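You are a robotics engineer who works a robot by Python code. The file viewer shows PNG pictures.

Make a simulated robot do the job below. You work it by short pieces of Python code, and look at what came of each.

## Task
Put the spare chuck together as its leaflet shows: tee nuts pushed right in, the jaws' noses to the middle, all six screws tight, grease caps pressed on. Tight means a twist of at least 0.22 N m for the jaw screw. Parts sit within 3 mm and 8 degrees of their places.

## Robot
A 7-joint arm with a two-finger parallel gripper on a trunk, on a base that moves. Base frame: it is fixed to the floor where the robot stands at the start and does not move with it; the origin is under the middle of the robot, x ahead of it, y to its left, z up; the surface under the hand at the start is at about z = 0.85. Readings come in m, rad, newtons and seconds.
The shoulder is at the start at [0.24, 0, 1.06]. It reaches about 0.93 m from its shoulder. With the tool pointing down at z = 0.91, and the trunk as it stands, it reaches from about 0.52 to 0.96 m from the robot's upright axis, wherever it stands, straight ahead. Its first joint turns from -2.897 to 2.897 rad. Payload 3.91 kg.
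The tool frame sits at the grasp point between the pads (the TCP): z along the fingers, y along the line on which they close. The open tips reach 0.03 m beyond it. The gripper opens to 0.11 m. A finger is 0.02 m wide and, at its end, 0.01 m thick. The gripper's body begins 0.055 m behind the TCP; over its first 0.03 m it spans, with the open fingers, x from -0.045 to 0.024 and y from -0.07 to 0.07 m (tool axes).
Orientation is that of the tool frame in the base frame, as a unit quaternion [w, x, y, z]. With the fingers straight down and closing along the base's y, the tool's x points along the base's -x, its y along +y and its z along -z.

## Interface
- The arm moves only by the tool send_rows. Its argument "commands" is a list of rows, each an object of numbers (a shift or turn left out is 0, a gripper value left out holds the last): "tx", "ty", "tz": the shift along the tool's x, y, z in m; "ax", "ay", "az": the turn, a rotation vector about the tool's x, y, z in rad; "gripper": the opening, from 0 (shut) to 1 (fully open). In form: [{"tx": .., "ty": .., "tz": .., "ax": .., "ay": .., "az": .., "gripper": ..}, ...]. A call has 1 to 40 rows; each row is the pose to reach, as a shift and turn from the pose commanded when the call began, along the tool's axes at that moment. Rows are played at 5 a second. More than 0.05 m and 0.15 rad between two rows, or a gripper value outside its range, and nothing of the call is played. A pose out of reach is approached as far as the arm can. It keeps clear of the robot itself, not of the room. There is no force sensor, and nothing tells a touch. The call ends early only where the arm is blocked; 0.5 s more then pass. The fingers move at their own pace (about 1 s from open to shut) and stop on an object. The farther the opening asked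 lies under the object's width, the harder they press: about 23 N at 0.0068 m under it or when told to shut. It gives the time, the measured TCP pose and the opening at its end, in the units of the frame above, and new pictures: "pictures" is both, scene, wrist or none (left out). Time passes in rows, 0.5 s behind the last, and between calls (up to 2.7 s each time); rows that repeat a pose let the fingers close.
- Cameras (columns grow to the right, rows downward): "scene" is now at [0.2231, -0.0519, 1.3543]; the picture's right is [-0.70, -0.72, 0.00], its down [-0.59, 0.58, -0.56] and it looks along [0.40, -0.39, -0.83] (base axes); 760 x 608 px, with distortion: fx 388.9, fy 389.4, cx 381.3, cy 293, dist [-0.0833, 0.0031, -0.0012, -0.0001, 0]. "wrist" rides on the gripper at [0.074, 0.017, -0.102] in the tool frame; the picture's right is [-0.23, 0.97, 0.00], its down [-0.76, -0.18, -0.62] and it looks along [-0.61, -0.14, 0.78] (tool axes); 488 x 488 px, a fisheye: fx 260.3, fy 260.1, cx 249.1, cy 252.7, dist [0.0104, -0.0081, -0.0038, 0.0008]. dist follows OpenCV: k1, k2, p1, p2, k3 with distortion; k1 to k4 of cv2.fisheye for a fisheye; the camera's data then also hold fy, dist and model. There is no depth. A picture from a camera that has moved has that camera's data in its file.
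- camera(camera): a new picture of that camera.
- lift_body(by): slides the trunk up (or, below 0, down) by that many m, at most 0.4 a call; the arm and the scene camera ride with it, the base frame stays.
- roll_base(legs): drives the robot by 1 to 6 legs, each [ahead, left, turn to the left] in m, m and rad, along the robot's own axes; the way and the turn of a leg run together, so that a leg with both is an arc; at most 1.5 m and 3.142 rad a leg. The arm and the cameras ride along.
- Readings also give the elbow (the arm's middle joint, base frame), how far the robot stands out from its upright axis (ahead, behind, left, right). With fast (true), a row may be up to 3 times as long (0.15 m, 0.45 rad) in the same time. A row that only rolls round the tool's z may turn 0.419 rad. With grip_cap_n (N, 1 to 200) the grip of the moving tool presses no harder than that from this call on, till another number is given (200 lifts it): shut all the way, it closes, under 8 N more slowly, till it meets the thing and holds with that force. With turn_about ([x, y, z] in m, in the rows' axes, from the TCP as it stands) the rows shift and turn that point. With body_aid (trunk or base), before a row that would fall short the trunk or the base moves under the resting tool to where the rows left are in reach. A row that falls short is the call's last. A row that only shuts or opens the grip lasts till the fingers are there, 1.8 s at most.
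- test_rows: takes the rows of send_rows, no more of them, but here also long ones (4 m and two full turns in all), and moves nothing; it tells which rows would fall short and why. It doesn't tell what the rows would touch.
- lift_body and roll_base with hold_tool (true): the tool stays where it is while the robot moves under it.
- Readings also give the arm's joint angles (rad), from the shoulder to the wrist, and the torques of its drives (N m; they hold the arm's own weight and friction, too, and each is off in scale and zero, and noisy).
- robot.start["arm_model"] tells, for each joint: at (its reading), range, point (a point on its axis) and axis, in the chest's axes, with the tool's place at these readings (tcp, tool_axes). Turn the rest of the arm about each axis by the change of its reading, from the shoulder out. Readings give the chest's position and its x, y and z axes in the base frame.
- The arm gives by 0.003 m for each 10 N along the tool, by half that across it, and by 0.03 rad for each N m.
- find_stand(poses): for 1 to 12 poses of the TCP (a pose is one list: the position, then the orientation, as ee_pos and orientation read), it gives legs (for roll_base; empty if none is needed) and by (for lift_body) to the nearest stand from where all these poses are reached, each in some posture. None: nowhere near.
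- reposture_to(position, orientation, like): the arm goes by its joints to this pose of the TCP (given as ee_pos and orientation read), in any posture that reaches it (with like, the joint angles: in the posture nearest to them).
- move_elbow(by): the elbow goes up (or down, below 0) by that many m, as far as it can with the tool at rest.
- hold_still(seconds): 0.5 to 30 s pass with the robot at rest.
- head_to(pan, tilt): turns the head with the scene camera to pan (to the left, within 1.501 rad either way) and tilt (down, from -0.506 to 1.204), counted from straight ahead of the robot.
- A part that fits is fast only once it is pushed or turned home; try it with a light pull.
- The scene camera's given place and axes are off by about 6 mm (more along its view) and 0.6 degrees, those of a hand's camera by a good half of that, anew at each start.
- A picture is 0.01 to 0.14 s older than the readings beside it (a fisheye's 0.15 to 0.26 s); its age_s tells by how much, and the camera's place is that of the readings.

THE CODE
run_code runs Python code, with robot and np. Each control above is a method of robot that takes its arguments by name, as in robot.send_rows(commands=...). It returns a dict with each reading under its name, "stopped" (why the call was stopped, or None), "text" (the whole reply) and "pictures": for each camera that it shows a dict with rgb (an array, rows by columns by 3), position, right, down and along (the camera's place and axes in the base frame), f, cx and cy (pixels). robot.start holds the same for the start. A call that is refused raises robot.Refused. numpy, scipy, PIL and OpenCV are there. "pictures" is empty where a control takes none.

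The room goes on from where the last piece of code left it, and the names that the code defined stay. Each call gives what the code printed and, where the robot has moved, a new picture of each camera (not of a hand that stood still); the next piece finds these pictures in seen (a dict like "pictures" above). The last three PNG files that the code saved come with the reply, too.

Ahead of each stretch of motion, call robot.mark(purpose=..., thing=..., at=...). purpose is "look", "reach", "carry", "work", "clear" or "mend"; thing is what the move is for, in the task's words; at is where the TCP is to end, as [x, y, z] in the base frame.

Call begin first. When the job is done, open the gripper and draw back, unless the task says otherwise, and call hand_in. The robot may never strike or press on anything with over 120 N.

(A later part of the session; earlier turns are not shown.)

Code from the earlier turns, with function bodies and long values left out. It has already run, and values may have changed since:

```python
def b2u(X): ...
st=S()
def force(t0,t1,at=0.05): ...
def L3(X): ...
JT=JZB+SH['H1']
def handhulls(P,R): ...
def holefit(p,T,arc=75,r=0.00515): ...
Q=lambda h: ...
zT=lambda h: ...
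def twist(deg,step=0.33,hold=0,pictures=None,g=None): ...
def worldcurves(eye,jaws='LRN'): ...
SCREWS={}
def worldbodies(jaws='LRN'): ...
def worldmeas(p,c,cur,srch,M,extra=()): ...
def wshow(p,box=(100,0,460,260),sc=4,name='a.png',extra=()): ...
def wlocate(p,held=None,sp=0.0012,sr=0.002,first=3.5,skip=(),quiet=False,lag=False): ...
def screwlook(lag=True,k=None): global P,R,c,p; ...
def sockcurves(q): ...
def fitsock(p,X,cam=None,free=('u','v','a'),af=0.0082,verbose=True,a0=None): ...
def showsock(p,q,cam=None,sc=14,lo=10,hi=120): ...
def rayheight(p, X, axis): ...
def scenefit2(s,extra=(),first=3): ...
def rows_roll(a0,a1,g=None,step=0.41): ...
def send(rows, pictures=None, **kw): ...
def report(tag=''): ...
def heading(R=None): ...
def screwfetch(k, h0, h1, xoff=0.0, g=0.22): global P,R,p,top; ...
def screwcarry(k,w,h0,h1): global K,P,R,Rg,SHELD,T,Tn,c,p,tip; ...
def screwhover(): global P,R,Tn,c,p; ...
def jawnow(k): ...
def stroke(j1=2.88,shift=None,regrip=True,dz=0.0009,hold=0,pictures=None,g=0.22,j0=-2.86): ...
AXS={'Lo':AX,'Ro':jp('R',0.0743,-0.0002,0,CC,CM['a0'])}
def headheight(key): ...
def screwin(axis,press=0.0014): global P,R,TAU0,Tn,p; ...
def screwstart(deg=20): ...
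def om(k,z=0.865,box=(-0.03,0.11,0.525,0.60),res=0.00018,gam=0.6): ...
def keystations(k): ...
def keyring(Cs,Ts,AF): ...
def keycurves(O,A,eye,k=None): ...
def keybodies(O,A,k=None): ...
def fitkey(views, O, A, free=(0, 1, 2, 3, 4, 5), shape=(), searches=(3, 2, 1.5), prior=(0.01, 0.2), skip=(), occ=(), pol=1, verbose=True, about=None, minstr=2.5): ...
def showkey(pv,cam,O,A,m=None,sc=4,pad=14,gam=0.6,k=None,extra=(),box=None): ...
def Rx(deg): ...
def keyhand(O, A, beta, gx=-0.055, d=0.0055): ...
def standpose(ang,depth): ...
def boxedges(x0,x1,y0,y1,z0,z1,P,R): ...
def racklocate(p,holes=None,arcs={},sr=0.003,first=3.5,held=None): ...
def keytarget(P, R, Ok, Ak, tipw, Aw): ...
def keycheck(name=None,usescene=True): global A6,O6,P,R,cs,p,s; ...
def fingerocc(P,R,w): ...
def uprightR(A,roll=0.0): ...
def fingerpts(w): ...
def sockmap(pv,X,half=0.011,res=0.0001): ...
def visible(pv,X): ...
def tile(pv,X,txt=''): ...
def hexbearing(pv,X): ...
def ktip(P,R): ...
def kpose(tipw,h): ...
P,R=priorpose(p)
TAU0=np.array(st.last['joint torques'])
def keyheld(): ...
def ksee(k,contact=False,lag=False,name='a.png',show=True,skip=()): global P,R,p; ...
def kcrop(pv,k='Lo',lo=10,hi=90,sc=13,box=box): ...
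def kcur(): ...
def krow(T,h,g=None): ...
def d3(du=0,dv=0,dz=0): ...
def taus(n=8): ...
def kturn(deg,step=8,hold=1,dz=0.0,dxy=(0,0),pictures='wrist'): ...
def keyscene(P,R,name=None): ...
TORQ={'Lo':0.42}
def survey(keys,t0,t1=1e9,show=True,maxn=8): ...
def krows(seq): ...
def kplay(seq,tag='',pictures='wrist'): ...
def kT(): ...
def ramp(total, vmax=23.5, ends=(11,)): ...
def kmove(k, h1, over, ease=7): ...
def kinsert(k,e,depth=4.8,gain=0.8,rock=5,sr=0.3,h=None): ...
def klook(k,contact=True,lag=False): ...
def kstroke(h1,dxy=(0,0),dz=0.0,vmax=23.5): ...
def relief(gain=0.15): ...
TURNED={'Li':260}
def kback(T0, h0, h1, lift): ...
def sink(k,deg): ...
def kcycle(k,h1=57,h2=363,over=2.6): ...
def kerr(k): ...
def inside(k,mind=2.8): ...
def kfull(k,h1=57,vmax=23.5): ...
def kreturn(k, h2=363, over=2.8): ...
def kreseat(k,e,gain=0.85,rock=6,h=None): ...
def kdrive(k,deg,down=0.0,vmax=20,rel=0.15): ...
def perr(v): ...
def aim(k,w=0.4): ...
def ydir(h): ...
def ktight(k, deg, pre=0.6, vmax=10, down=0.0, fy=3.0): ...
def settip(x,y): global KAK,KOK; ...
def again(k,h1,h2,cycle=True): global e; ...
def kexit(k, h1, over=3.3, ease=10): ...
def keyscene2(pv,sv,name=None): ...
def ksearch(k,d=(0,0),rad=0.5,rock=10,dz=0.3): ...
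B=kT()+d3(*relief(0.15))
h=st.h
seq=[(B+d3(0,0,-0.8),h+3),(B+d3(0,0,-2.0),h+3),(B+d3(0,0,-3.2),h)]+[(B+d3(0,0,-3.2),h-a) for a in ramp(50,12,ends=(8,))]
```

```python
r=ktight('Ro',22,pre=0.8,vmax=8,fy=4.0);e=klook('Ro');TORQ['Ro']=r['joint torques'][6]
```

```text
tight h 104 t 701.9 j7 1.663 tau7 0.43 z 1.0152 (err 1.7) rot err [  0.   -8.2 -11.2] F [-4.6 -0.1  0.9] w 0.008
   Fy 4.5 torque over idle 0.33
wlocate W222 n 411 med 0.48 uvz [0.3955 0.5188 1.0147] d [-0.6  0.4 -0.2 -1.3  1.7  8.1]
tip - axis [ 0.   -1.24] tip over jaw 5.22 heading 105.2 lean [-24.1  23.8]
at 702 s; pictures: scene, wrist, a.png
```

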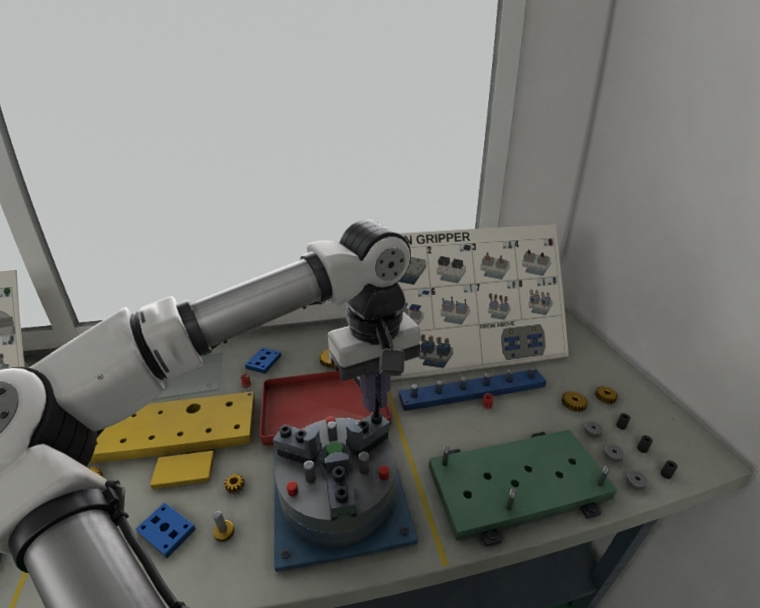

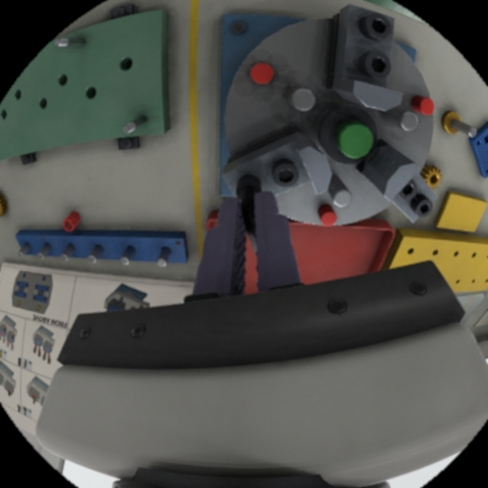

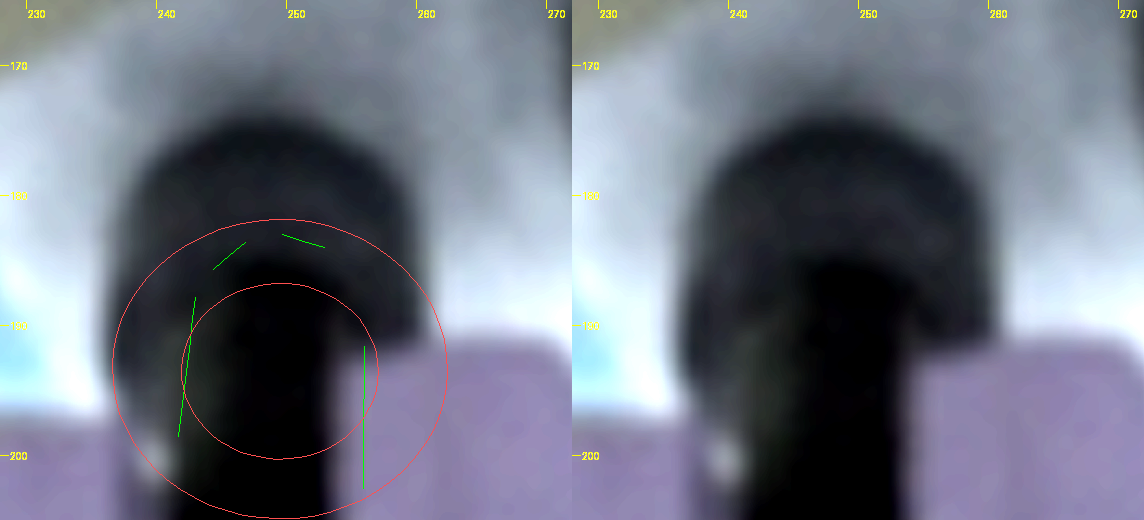

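```python
o=survey(['Ni','No'],700,show=False)
seq=kexit('Ni',370,over=4.2,ease=12)
seq=[(T+[0,0,0.001],h) if T[2]>JT+0.023 else (T,h) for T,h in seq]
for T,h in seq[:16]: print(np.round(b2u(T),4),round(h))
print(len(seq),robot.test_rows(commands=krows(seq))['text'][:300])
robot.mark(purpose='carry',thing='hex key to the inner near jaw screw',at=L3(kpose(*seq[-1])[0]))
r=kplay(seq,'hover');e=klook('Ni',contact=False);print('   err',np.round(b2u(ktip(P,R)-kT())*1e3,2),st.q);keyscene(P,R,'b.png')
```

```text
Ni W221 corner 14 amp 1.5 AF 7.6 [0.5 0. ] view [0.65 0.17]
  Ni W222 corner 15 amp 2.0 AF 7.9 [-0.3 -0. ] view [0.47 0.12]
Ni corner 14 mean amp 1.7
  No W221 corner 23 amp 1.6 AF 7.5 [0.7 0.1] view [0.63 0.33]
No corner 23 mean amp 1.6
[0.3965 0.518  0.9614] 110
[0.3961 0.5179 0.9614] 116
[0.3961 0.5179 0.9654] 116
[0.3961 0.5179 0.9734] 116
[0.3961 0.5179 0.9831] 116
[0.3936 0.5137 0.9831] 124
[0.3845 0.5015 0.9831] 133
[0.3713 0.4838 0.9831] 141
[0.3567 0.4643 0.9831] 150
[0.3435 0.4466 0.9831] 158
[0.3344 0.4344 0.9831] 166
[0.3311 0.43   0.9831] 175
[0.3311 0.43   0.9786] 183
[0.3311 0.43   0.9751] 192
[0.3311 0.43   0.9751] 203
[0.3311 0.43   0.9751] 225
26 every row is in reach
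hover h 370 t 707.2 j7 -2.906 tau7 0.11 z 1.0272 (err -0.1) rot err [-1.7 -1.   0.4] F [ 0.3 -0.6  1.9] w 0.0077
wlocate W223 n 386 med 0.41 uvz [0.3332 0.4301 1.0276] d [ 0.3 -0.   0.4  0.7 -0.3 -2. ]
tip - axis [-0.77  0.33] tip over jaw 18.12 heading 9.9 lean [17.5 25.1]
   err [-0.77  0.33  0.27] [-1.168  1.981  1.208  2.255  1.033  1.569 -2.906]
scene fit n 149 med 0.28 [ 0.5  0.7 -0.8 -3.1  0.3 -0.2]
Traceback (most recent call last):
  File "code296", line 7, in <module>
    r=kplay(seq,'hover');e=klook('Ni',contact=False);print('   err',np.round(b2u(ktip(P,R)-kT())*1e3,2),st.q);keyscene(P,R,'b.png')
                                                                                                              ~~~~~~~~^^^^^^^^^^^^^
  File "code246", line 3, in keyscene
    O_,A_,_,ms=fitkey([(s,cs,None)],P+R@KOK,R@KAK,free=(3,4,5),searches=(4,2,1.5),prior=(0.001,0.001,0.001,0.01,0.03,0.1),about=(0,0,0.005),occ=fingerocc(P,R,st.w)+handhulls(P,R)[:1],skip=('tipS','short','bend'),pol=0,verbose=False)
               ~~~~~~^^^^^^^^^^^^^^^^^^^^^^^^^^^^^^^^^^^^^^^^^^^^^^^^^^^^^^^^^^^^^^^^^^^^^^^^^^^^^^^^^^^^^^^^^^^^^^^^^^^^^^^^^^^^^^^^^^^^^^^^^^^^^^^^^^^^^^^^^^^^^^^^^^^^^^^^^^^^^^^^^^^^^^^^^^^^^^^^^^^^^^^^^^^^^^^^^^^^^^^^^^^^^^^^^^^
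  File "code204", line 50, in fitkey
    s=least_squares(f,y,x_scale=1e-3);y=s.x
  File "code204", line 49, in f
    r=np.concatenate(r);s_=0.4*max(1,srch/2.5);return np.r_[np.sign(r)*s_*np.sqrt(np.log1p((r/s_)**2)),0.6*y[:len(free)]/sg]
ValueError: need at least one array to concatenate
at 707 s; pictures: scene, wrist, a.png
```

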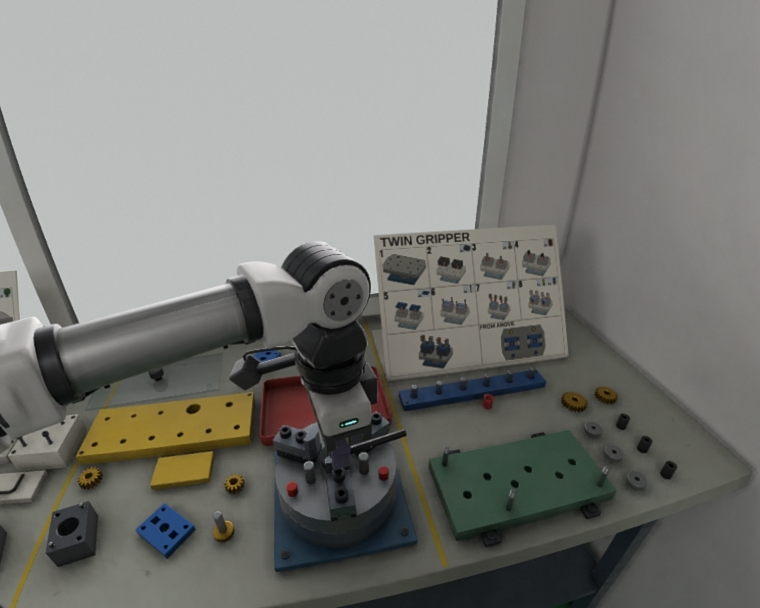

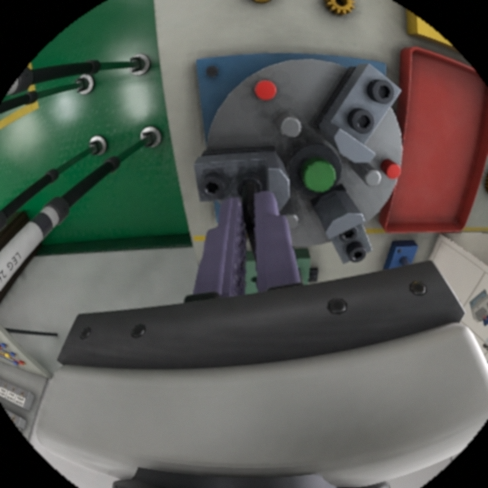

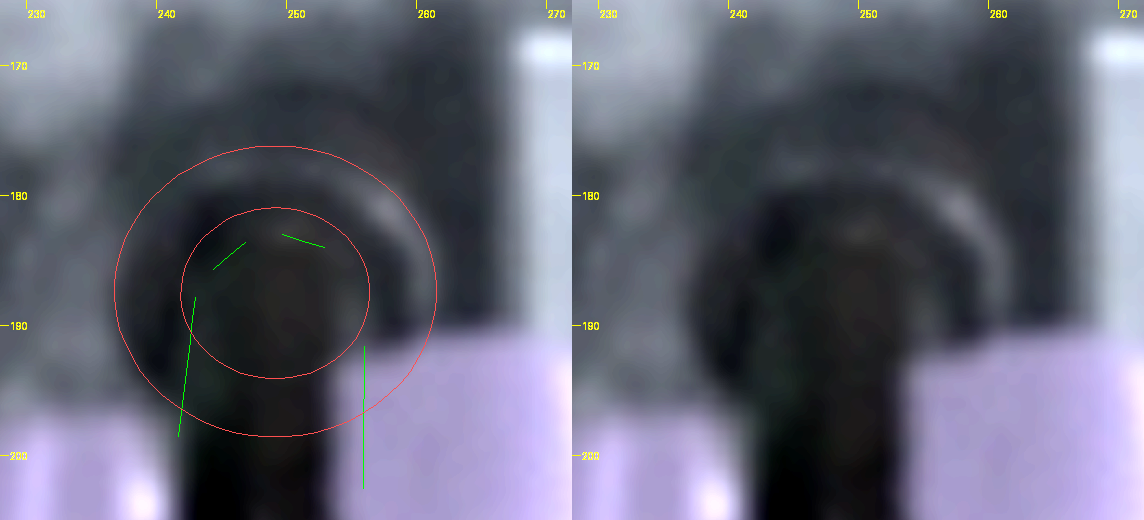

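```python
settip(2.9,0.4);AXS['Ni']=AXS['Ni']+d3(0.4,0.05);sink('Ni',0);EMEAN=np.array([-0.4,0.1])*1e-3
robot.mark(purpose='work',thing='inner near jaw screw: run down and tighten with the hex key',at=L3(st.p-[0,0,0.013]))
r=kinsert('Ni',aim('Ni',0.5),gain=1.0,depth=5.0,sr=0.45,rock=2,h=371);e=klook('Ni');inside('Ni');print('   err',np.round(b2u(ktip(P,R)-kT())*1e3,2))
```

```text
tip [ 2.9   0.4  52.19]
aim shift [1.1  0.06]
insert h 371 t 709.3 j7 -2.934 tau7 0.11 z 1.0198 (err 0.8) rot err [-5.5  1.5 -2.8] F [-2.3 -0.3  2.6] w 0.0077
wlocate W224 n 372 med 0.41 uvz [0.3346 0.4297 1.0203] d [ 0.8  0.7  0.4  1.3 -0.1 -1. ]
tip - axis [-0.09 -0.39] tip over jaw 10.83 heading 11.1 lean [ 9.3 18.7]
depth 4.0 OK
   err [-0.67 -0.17  1.3 ]
at 709 s; pictures: scene, wrist, a.png
```

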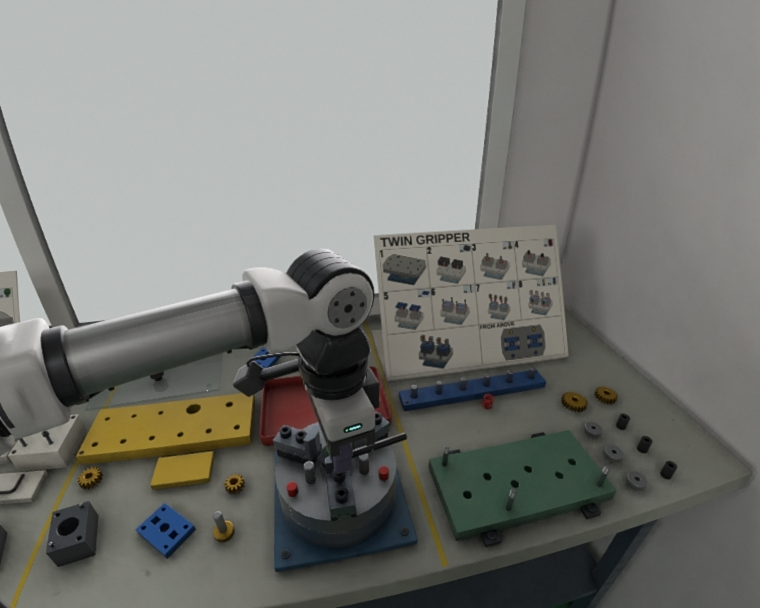

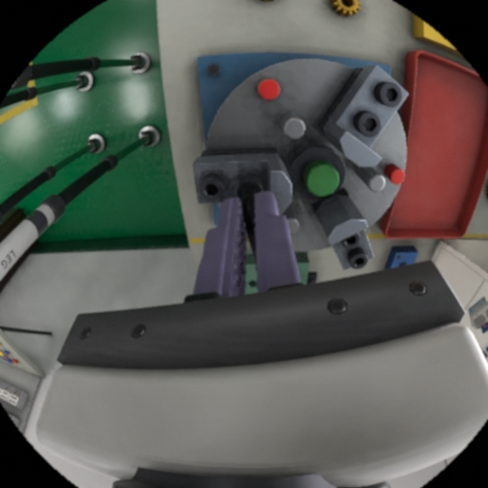

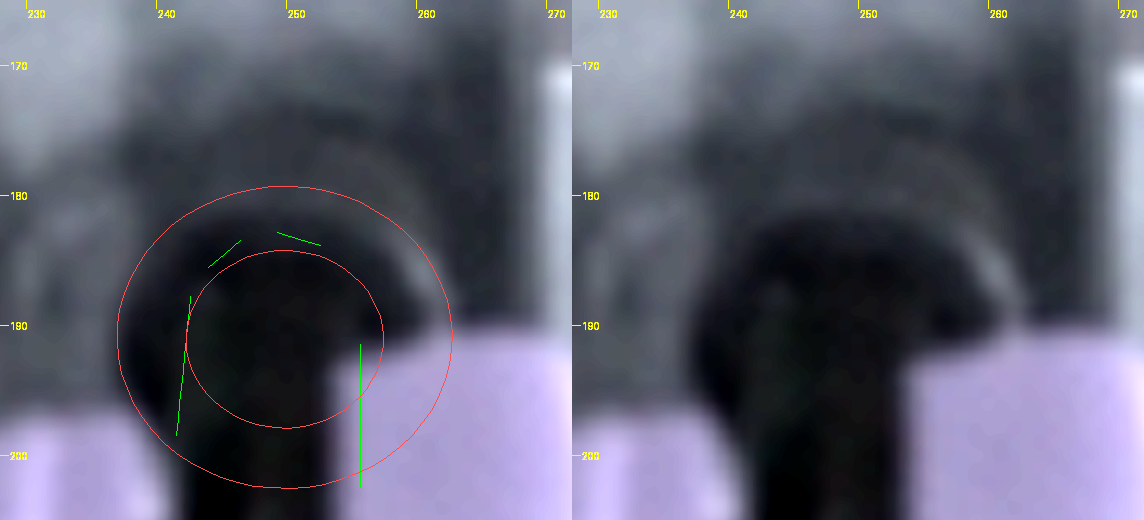

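```python
AXS['Ni']=AXS['Ni']+d3(-0.3,-0.2);sink('Ni',0)
r=kcycle('Ni',48,354,over=3.4);e=klook('Ni',contact=False);print('   err',np.round(b2u(ktip(P,R)-kT())*1e3,2),st.q)
```

```text
cycle h 354 t 716.4 j7 -2.651 tau7 0.15 z 1.0248 (err -0.4) rot err [-2.6  1.1  4. ] F [0.8 0.  1.2] w 0.0077
turned 317 head top 13.69
wlocate W225 n 396 med 0.42 uvz [0.3343 0.4292 1.0247] d [ 0.5  0.3 -0.4  0.6 -0.5 -0.5]
tip - axis [0.19 0.16] tip over jaw 15.26 heading 353.8 lean [16.6 13. ]
   err [-0.35  0.22 -0.51] [-1.15   1.946  1.201  2.26   1.052  1.597 -2.651]
at 716 s; pictures: scene, wrist, a.png
```

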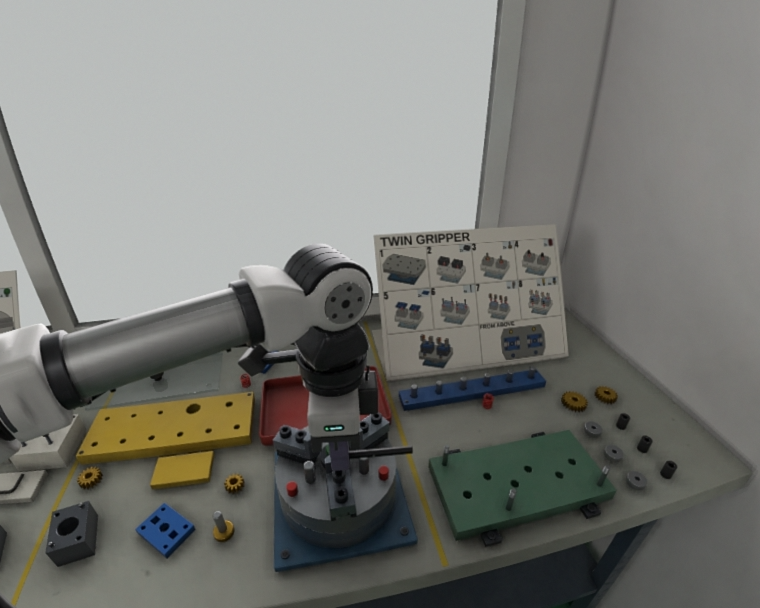

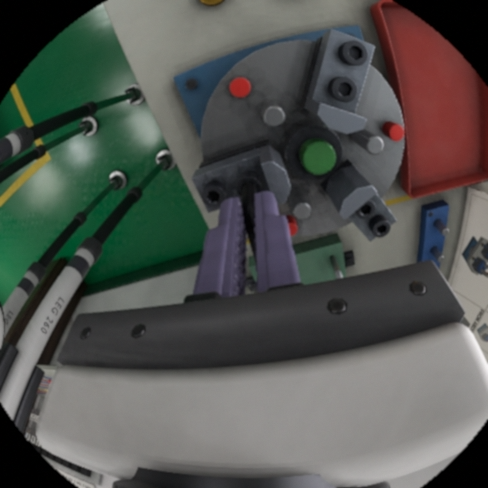

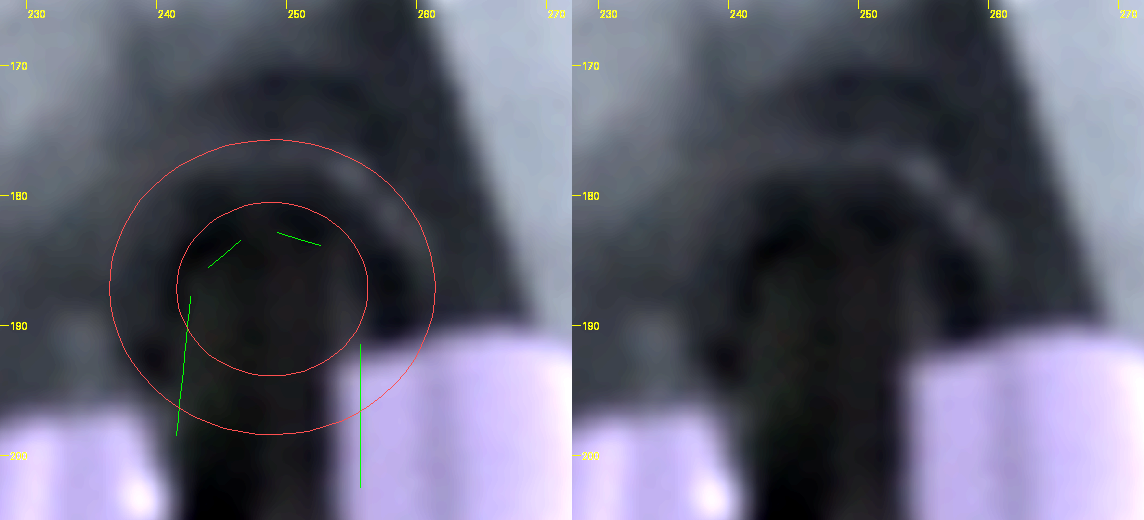

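```python
EMEAN=np.array([-0.55,0.1])*1e-3
again('Ni',48,354)
```

```text
aim shift [-0.08 -0.1 ]
insert h 354 t 718.3 j7 -2.655 tau7 0.12 z 1.0179 (err -0.6) rot err [-0.7  1.9 -0.4] F [-0.2 -1.3  0.9] w 0.0077
wlocate W226 n 391 med 0.43 uvz [0.334  0.4289 1.0183] d [ 0.8  0.   0.3  0.8 -0.7  0.1]
tip - axis [-0.18 -0.21] tip over jaw 8.84 heading 354.0 lean [15.  12.2]
   err [-0.64 -0.05 -0.16]
depth 4.9 OK
cycle h 354 t 725.4 j7 -2.634 tau7 0.15 z 1.0265 (err 0.9) rot err [-1.4  3.7  4. ] F [ 0.7 -0.2  0.3] w 0.0077
turned 617.0 head top 12.64
wlocate W227 n 397 med 0.40 uvz [0.3343 0.4294 1.0253] d [ 0.3  0.  -0.6  0.6 -0.9 -1.2]
tip - axis [0.13 0.3 ] tip over jaw 15.89 heading 353.8 lean [14.9 12.9]
   err [-0.3   0.65 -0.19]
at 725 s; pictures: scene, wrist, a.png
```

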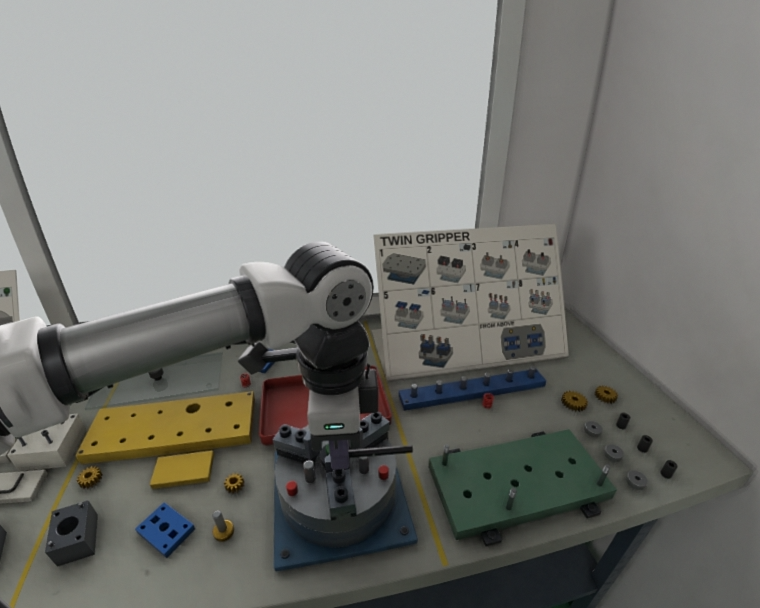

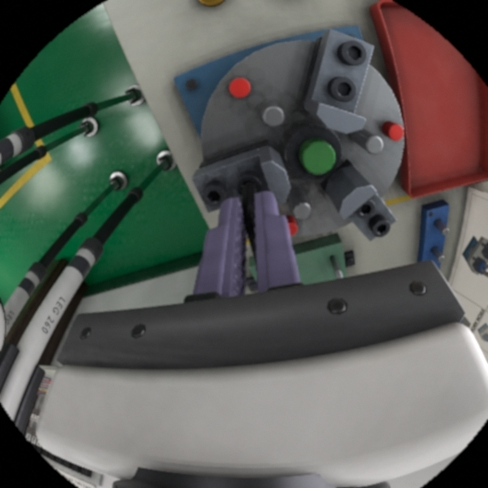

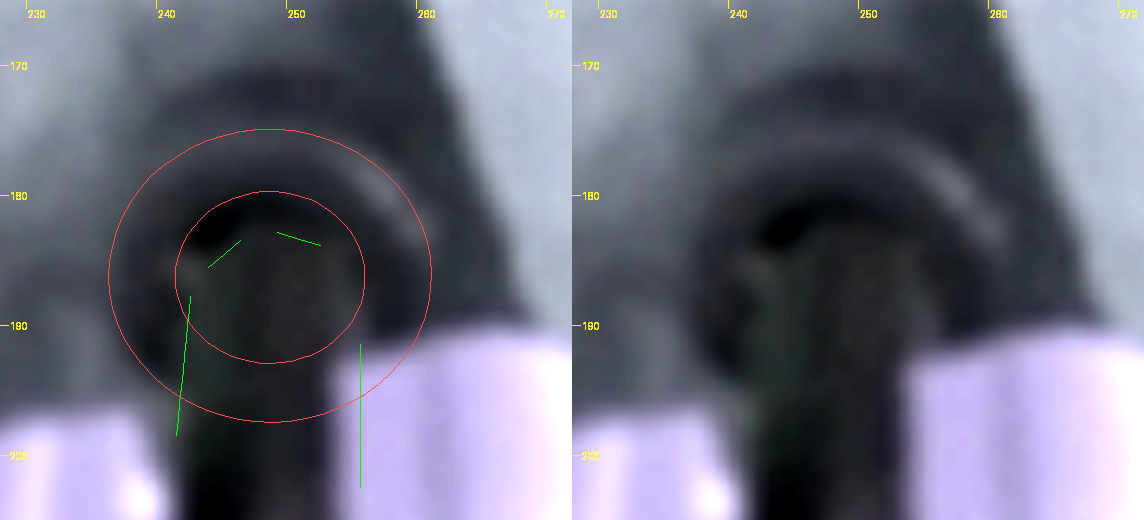

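```python
AXS['Ni']=AXS['Ni']+d3(-0.1,-0.2);sink('Ni',0);EMEAN=np.array([-0.55,0.15])*1e-3
again('Ni',48,354)
```

```text
aim shift [-0.09 -0.22]
insert h 354 t 727.5 j7 -2.648 tau7 0.11 z 1.0182 (err 1.1) rot err [-2.2  5.6  1.4] F [-1.4 -0.1  2.4] w 0.0077
wlocate W228 n 389 med 0.45 uvz [0.3344 0.4286 1.0175] d [ 0.1  0.6 -0.5  0.5 -0.1 -1. ]
tip - axis [ 0.2  -0.15] tip over jaw 8.06 heading 353.9 lean [13.1 14.5]
   err [-0.24  0.22  0.42]
depth 4.6 OK
cycle h 354 t 734.6 j7 -2.642 tau7 0.08 z 1.0236 (err -0.3) rot err [0.  0.  1.4] F [ 0.9 -0.2  1.2] w 0.0077
turned 917.0 head top 11.59
wlocate W229 n 407 med 0.39 uvz [0.3343 0.4291 1.0242] d [ 0.4  0.   0.   0.8  0.4 -0.2]
tip - axis [0.29 0.14] tip over jaw 14.73 heading 353.9 lean [17.8 10.8]
   err [0.06 0.53 0.28]
at 735 s; pictures: scene, wrist, a.png
```

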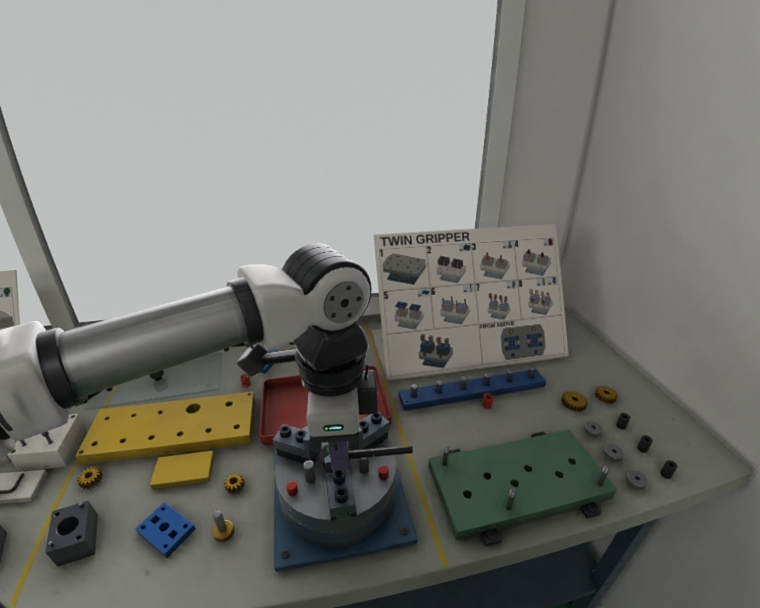

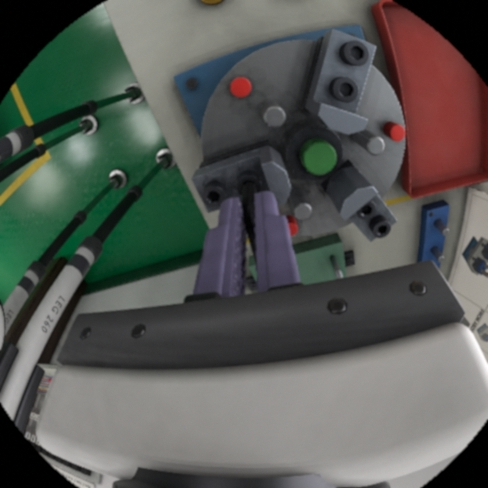

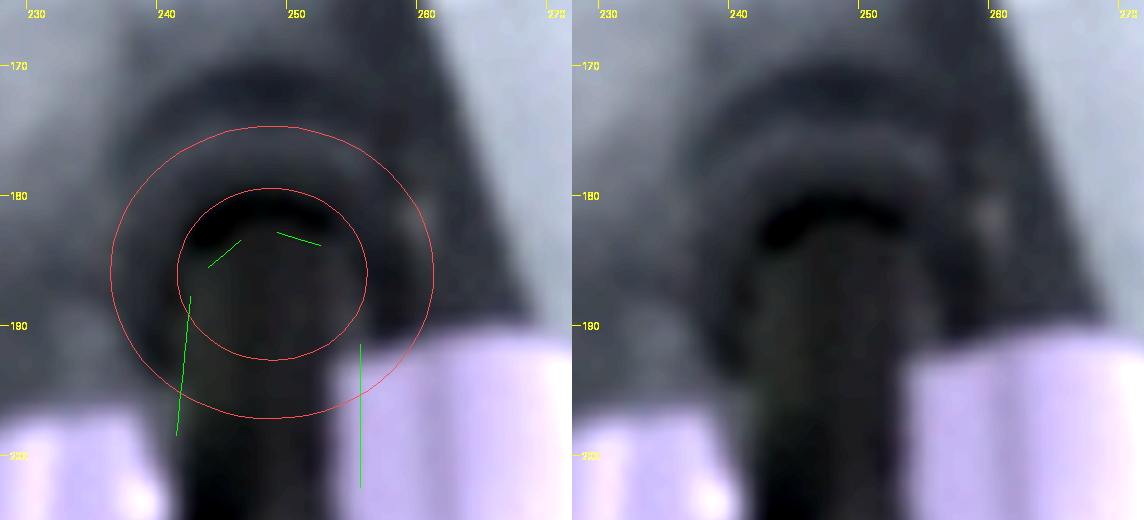

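```python
EMEAN=np.array([-0.35,0.25])*1e-3
again('Ni',48,354)
```

```text
aim shift [-0.06  0.01]
insert h 354 t 736.7 j7 -2.651 tau7 0.13 z 1.0170 (err 1.4) rot err [-1.9 -0.7 -0.4] F [0.8 0.2 1.2] w 0.0077
wlocate W230 n 393 med 0.42 uvz [0.3338 0.4284 1.0166] d [ 0.4  0.2 -0.2  0.8 -0.3 -1. ]
tip - axis [-0.15 -0.43] tip over jaw 7.09 heading 354.0 lean [18.2 13.4]
   err [-0.32 -0.05  0.98]
depth 4.5 OK
cycle h 354 t 743.8 j7 -2.634 tau7 0.13 z 1.0222 (err -0.1) rot err [-0.7  1.9  1.4] F [ 0.6 -0.2  1.4] w 0.0077
turned 1217.0 head top 10.54
wlocate W231 n 394 med 0.34 uvz [0.3343 0.4285 1.0225] d [0.6 0.2 0.1 0.8 0.  0.3]
tip - axis [ 0.27 -0.43] tip over jaw 13.01 heading 354.0 lean [15.5 11.9]
   err [-0.02 -0.08  0.17]
at 744 s; pictures: scene, wrist, a.png
```

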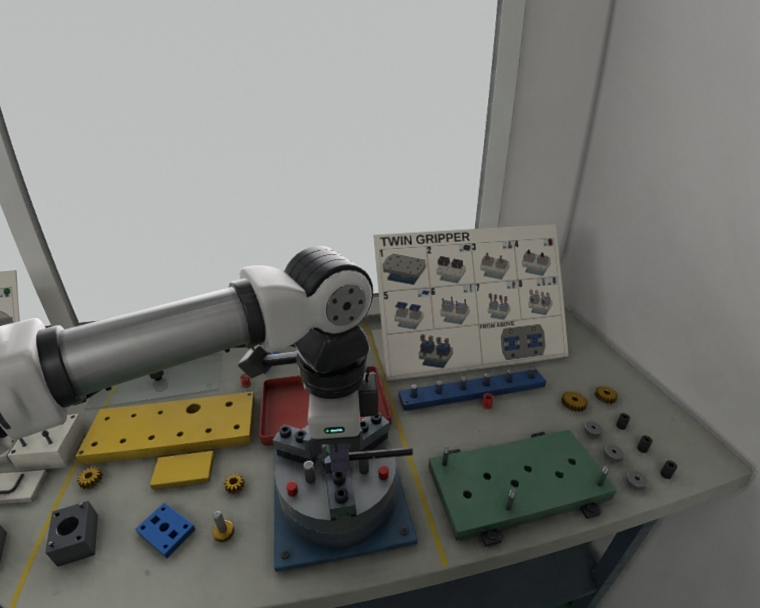

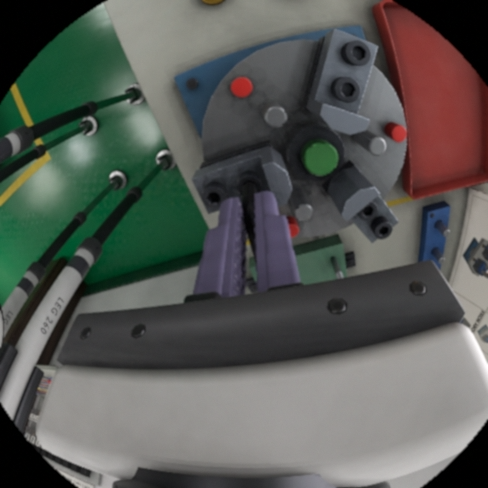

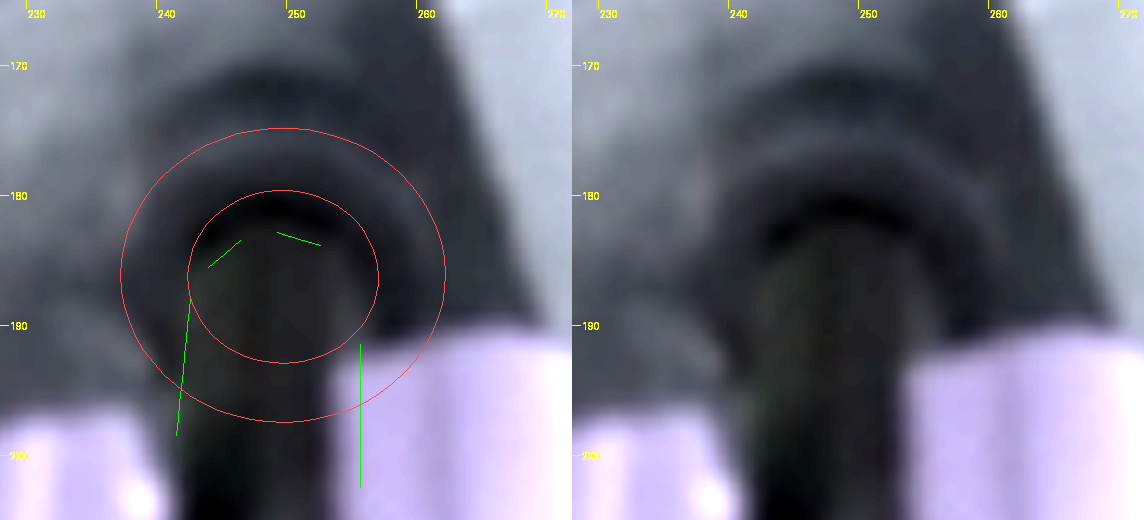

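```python
AXS['Ni']=AXS['Ni']+d3(0,-0.15);sink('Ni',0);EMEAN=np.array([-0.3,0.15])*1e-3
if again('Ni',48,354,cycle=False):
    dep=(SCREWS['Ni'][2]-ktip(P,R)[2])*1e3
    r=kdrive('Ni',205,down=float(np.clip(4.9-dep,-0.5,0.8)));e=klook('Ni',lag=True);F=force(TAU0,st.last['joint torques']);print('Fy',F[:2]@ydir(st.h))
```

```text
aim shift [-0.11  0.15]
insert h 354 t 745.7 j7 -2.634 tau7 0.07 z 1.0140 (err -0.6) rot err [-3.7 -1.4  5.9] F [1.7 0.1 0.5] w 0.0077
wlocate W232 n 397 med 0.43 uvz [0.3332 0.4287 1.0148] d [ 0.5  0.4  0.2  1.  -0.3 -0.4]
tip - axis [-0.73  0.01] tip over jaw 5.35 heading 353.7 lean [18.5 13. ]
   err [-0.91  0.06  0.18]
depth 5.2 OK
drive h 149 t 748.6 j7 0.873 tau7 0.32 z 1.0169 (err 2.5) rot err [ 0.6 -4.  -5.6] F [-3.3 -2.   1.7] w 0.0077
turned 1422.0
  lag roll -0.5 deg
wlocate W233 n 243 med 0.42 uvz [0.3296 0.4308 1.0159] d [ 0.1 -1.  -0.4 -0.4  0.7 17.3]
tip - axis [ 0.68 -0.42] tip over jaw 6.38 heading 149.9 lean [-23.2  -0.9]
Fy 3.413960248607404
at 749 s; pictures: scene, wrist, a.png
```

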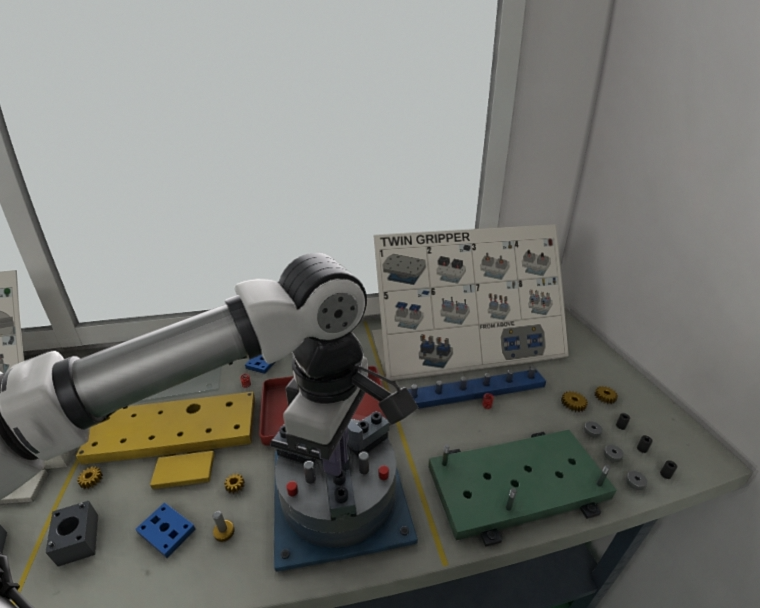

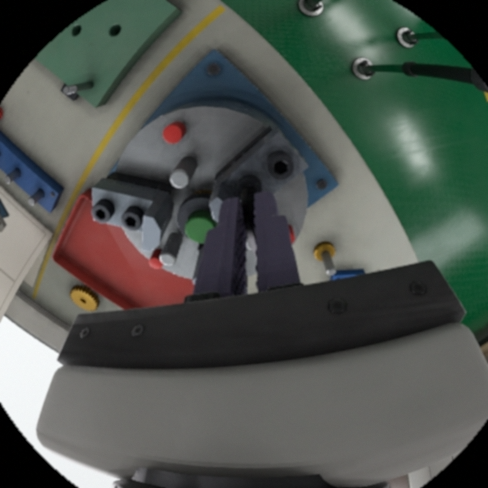

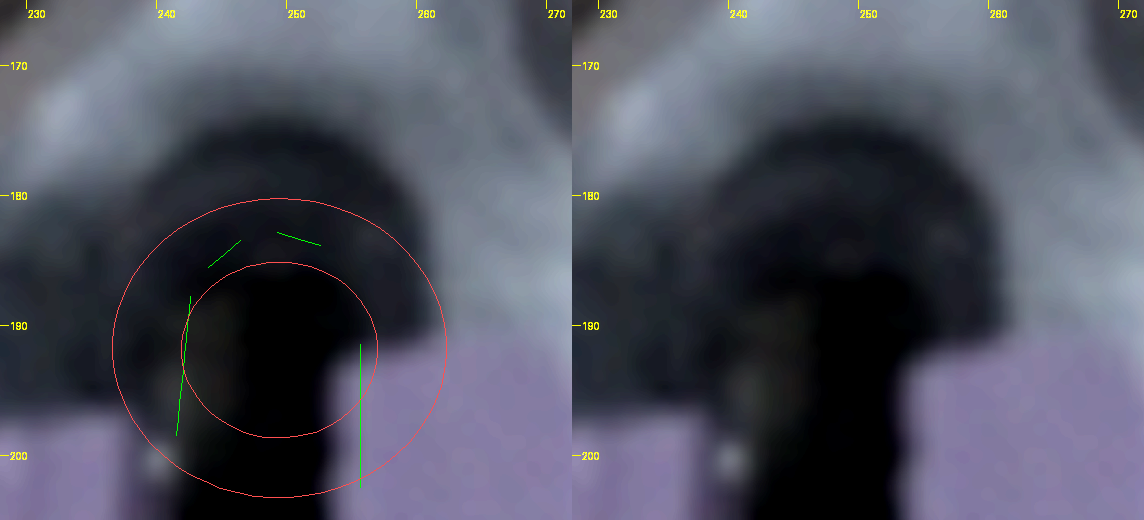

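```python
st.pre=0.6
r=ktight('Ni',42,pre=0.7,down=0.4,fy=3.8);e=klook('Ni')
```

```text
tight h 107 t 750.1 j7 1.602 tau7 0.43 z 1.0156 (err 1.6) rot err [  7.8  -1.7 -12.2] F [-3.  -0.8  7. ] w 0.008
   Fy 3.1 torque over idle 0.33
wlocate W234 n 152 med 0.39 uvz [0.3299 0.4319 1.0154] d [ 0.3  1.  -0.7 -1.2  1.6  3.3]
tip - axis [-0.28 -0.3 ] tip over jaw 5.92 heading 107.9 lean [-9.8 15. ]
at 750 s; pictures: scene, wrist, a.png
```

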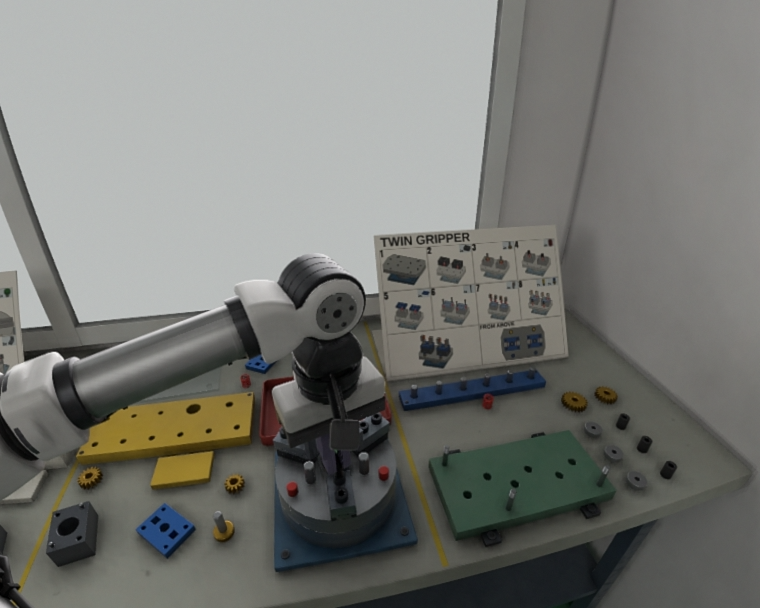

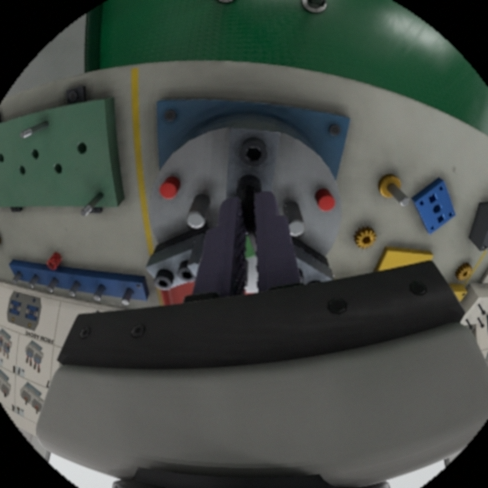

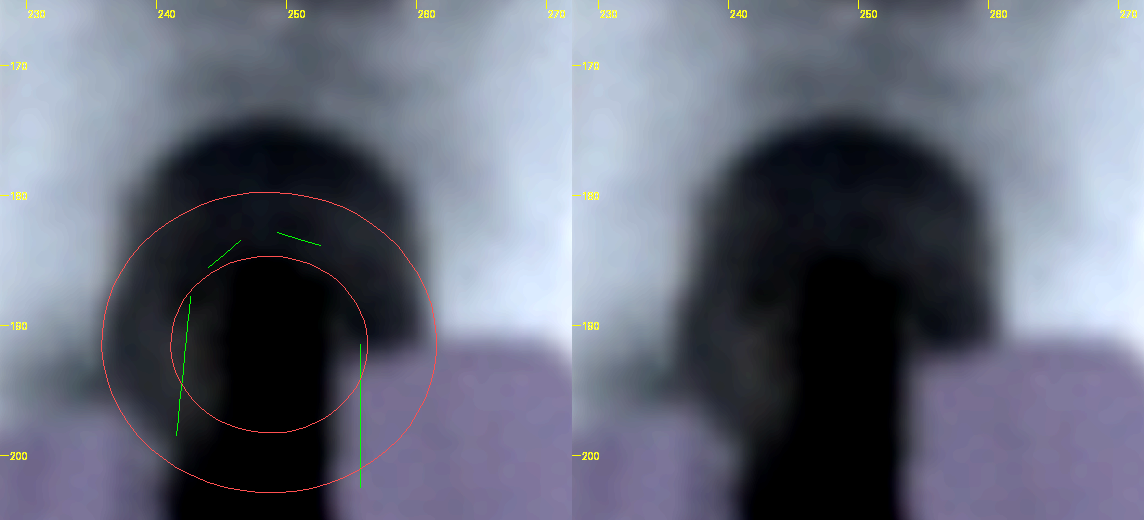

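```python
TORQ['Ni']=0.43
o=survey(['No'],708)
seq=kexit('No',317,over=4.6,ease=11)
for T,h in seq[:8]: print(np.round(b2u(T),4),round(h))
print(len(seq),robot.test_rows(commands=krows(seq))['text'][:300])
```

```text
No W233 corner 18 amp 1.5 AF 7.7 [-0.2 -0.3] view [ 0.34 -0.16]
  No W234 corner 13 amp 2.5 AF 7.5 [-0.7 -0.2] view [ 0.03 -0.3 ]
No corner 15 mean amp 1.9
[0.3314 0.4293 0.9618] 112
[0.3311 0.4292 0.9618] 118
[0.3311 0.4292 0.9658] 118
[0.3311 0.4292 0.9705] 118
[0.3314 0.4173 0.9705] 126
[0.3312 0.4053 0.9705] 135
[0.3312 0.4053 0.9705] 146
[0.3312 0.4053 0.9705] 169
18 every row is in reach
at 750 s; pictures: scene, wrist, b.png
```

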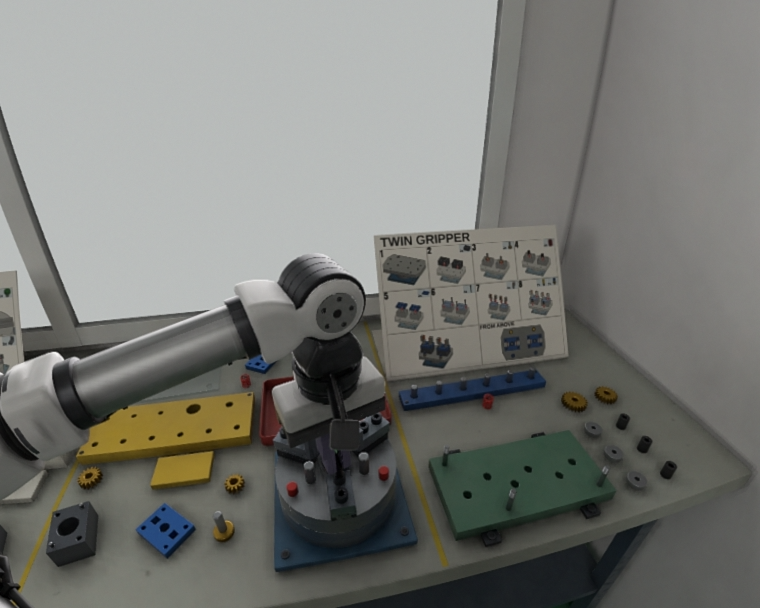

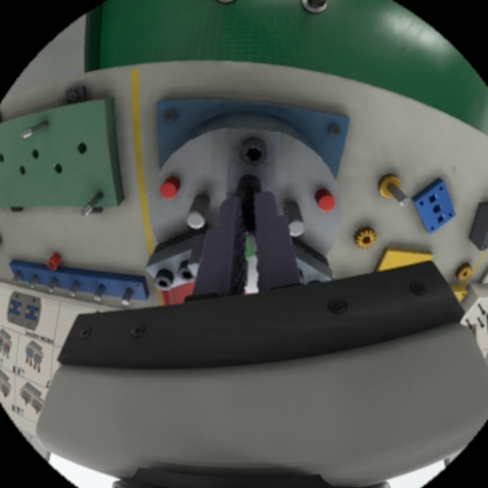

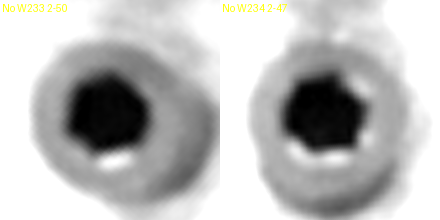

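```python
AXS['No']=AXS['No']+d3(-0.1,-0.35);sink('No',0);st.pre=0.7
seq=kexit('No',315,over=4.6,ease=11)
robot.mark(purpose='carry',thing='hex key to the outer near jaw screw',at=L3(kpose(*seq[-1])[0]))
r=kplay(seq,'hover');e=klook('No',contact=False);print('   err',np.round(b2u(ktip(P,R)-kT())*1e3,2),st.q)
```

```text
hover h 315 t 753.9 j7 -2.012 tau7 0.12 z 1.0237 (err 1.0) rot err [-2.  -0.1  1.4] F [ 0.1 -0.2  0.4] w 0.0076
wlocate W235 n 392 med 0.40 uvz [0.3325 0.4032 1.0231] d [ 1.  -0.7  0.2 -0.3  0.9 -2.8]
tip - axis [-0.22  0.65] tip over jaw 13.58 heading 314.8 lean [22.2 -1.7]
   err [-0.22  0.65  0.38] [-1.196  1.936  1.147  2.337  1.023  1.6   -2.012]
at 754 s; pictures: scene, wrist, a.png
```

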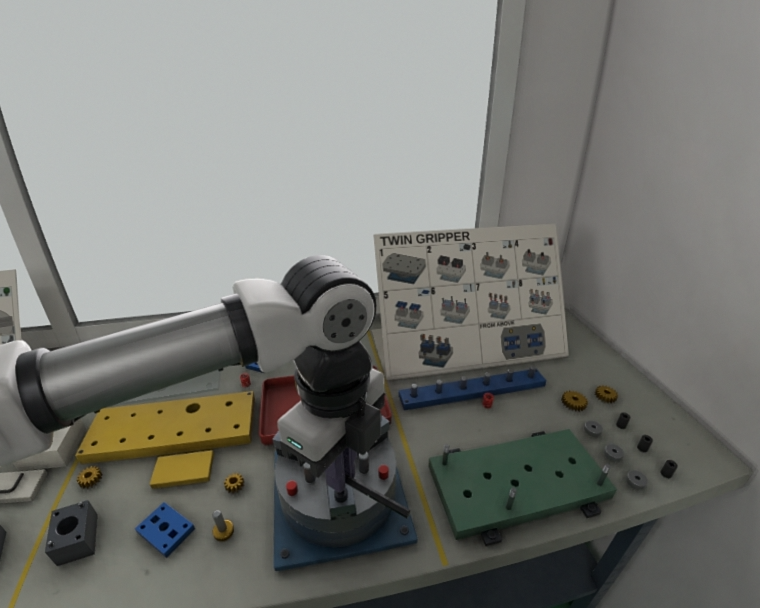

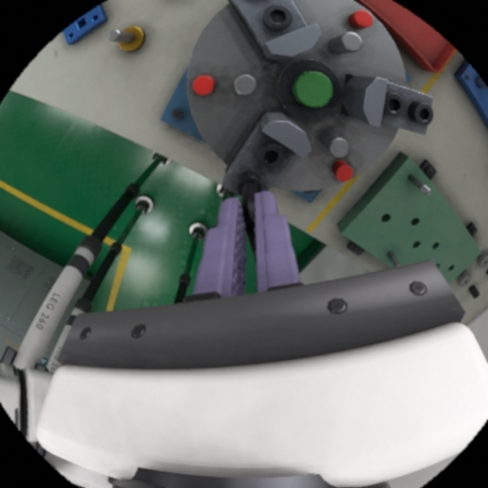

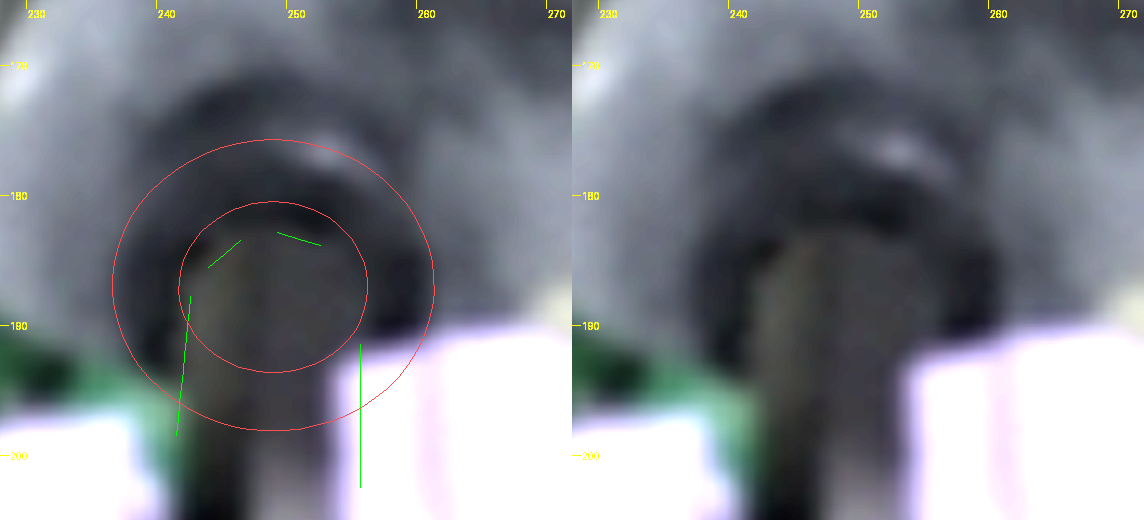

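```python
settip(2.6,0.45);AXS['No']=AXS['No']+d3(0,0.25);sink('No',0);EMEAN=np.array([-0.15,0.25])*1e-3
robot.mark(purpose='work',thing='outer near jaw screw: tighten with the hex key',at=L3(st.p-[0,0,0.008]))
r=kinsert('No',aim('No',0.5),gain=1.0,depth=4.8,sr=0.45,rock=2);e=klook('No');print('   err',np.round(b2u(ktip(P,R)-kT())*1e3,2))
if inside('No'):
    dep=(SCREWS['No'][2]-ktip(P,R)[2])*1e3;TURNED['No']=0
    r=kdrive('No',95,down=float(np.clip(4.9-dep,-0.5,0.8)),vmax=16);e=klook('No',lag=True);F=force(TAU0,st.last['joint torques']);print('Fy',F[:2]@ydir(st.h))
```

```text
tip [ 2.6   0.45 52.19]
aim shift [-0.06 -0.02]
insert h 315 t 756.0 j7 -2.019 tau7 0.07 z 1.0150 (err 0.7) rot err [-5.9 -2.2  3.4] F [ 4.1 -0.3  2.8] w 0.0076
wlocate W236 n 378 med 0.44 uvz [0.3321 0.4026 1.0153] d [ 1.3  0.1  0.6  0.   1.7 -0.7]
tip - axis [-0.13 -0.41] tip over jaw 5.80 heading 314.9 lean [36.4 -7.3]
   err [-0.31  0.04  0.98]
depth 4.2 OK
drive h 220 t 758.0 j7 -0.417 tau7 0.09 z 1.0143 (err 0.7) rot err [1.4 1.4 4.9] F [-3.4 -1.8  6.2] w 0.0076
turned 95
  lag roll 0.5 deg
wlocate W237 n 408 med 0.34 uvz [0.3295 0.4032 1.0145] d [ 0.8 -0.5  0.2  0.1  1.5  0. ]
tip - axis [ 0.67 -0.66] tip over jaw 5.09 heading 220.2 lean [-10.6 -28. ]
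Fy -0.8065978753200728
at 758 s; pictures: scene, wrist, a.png
```

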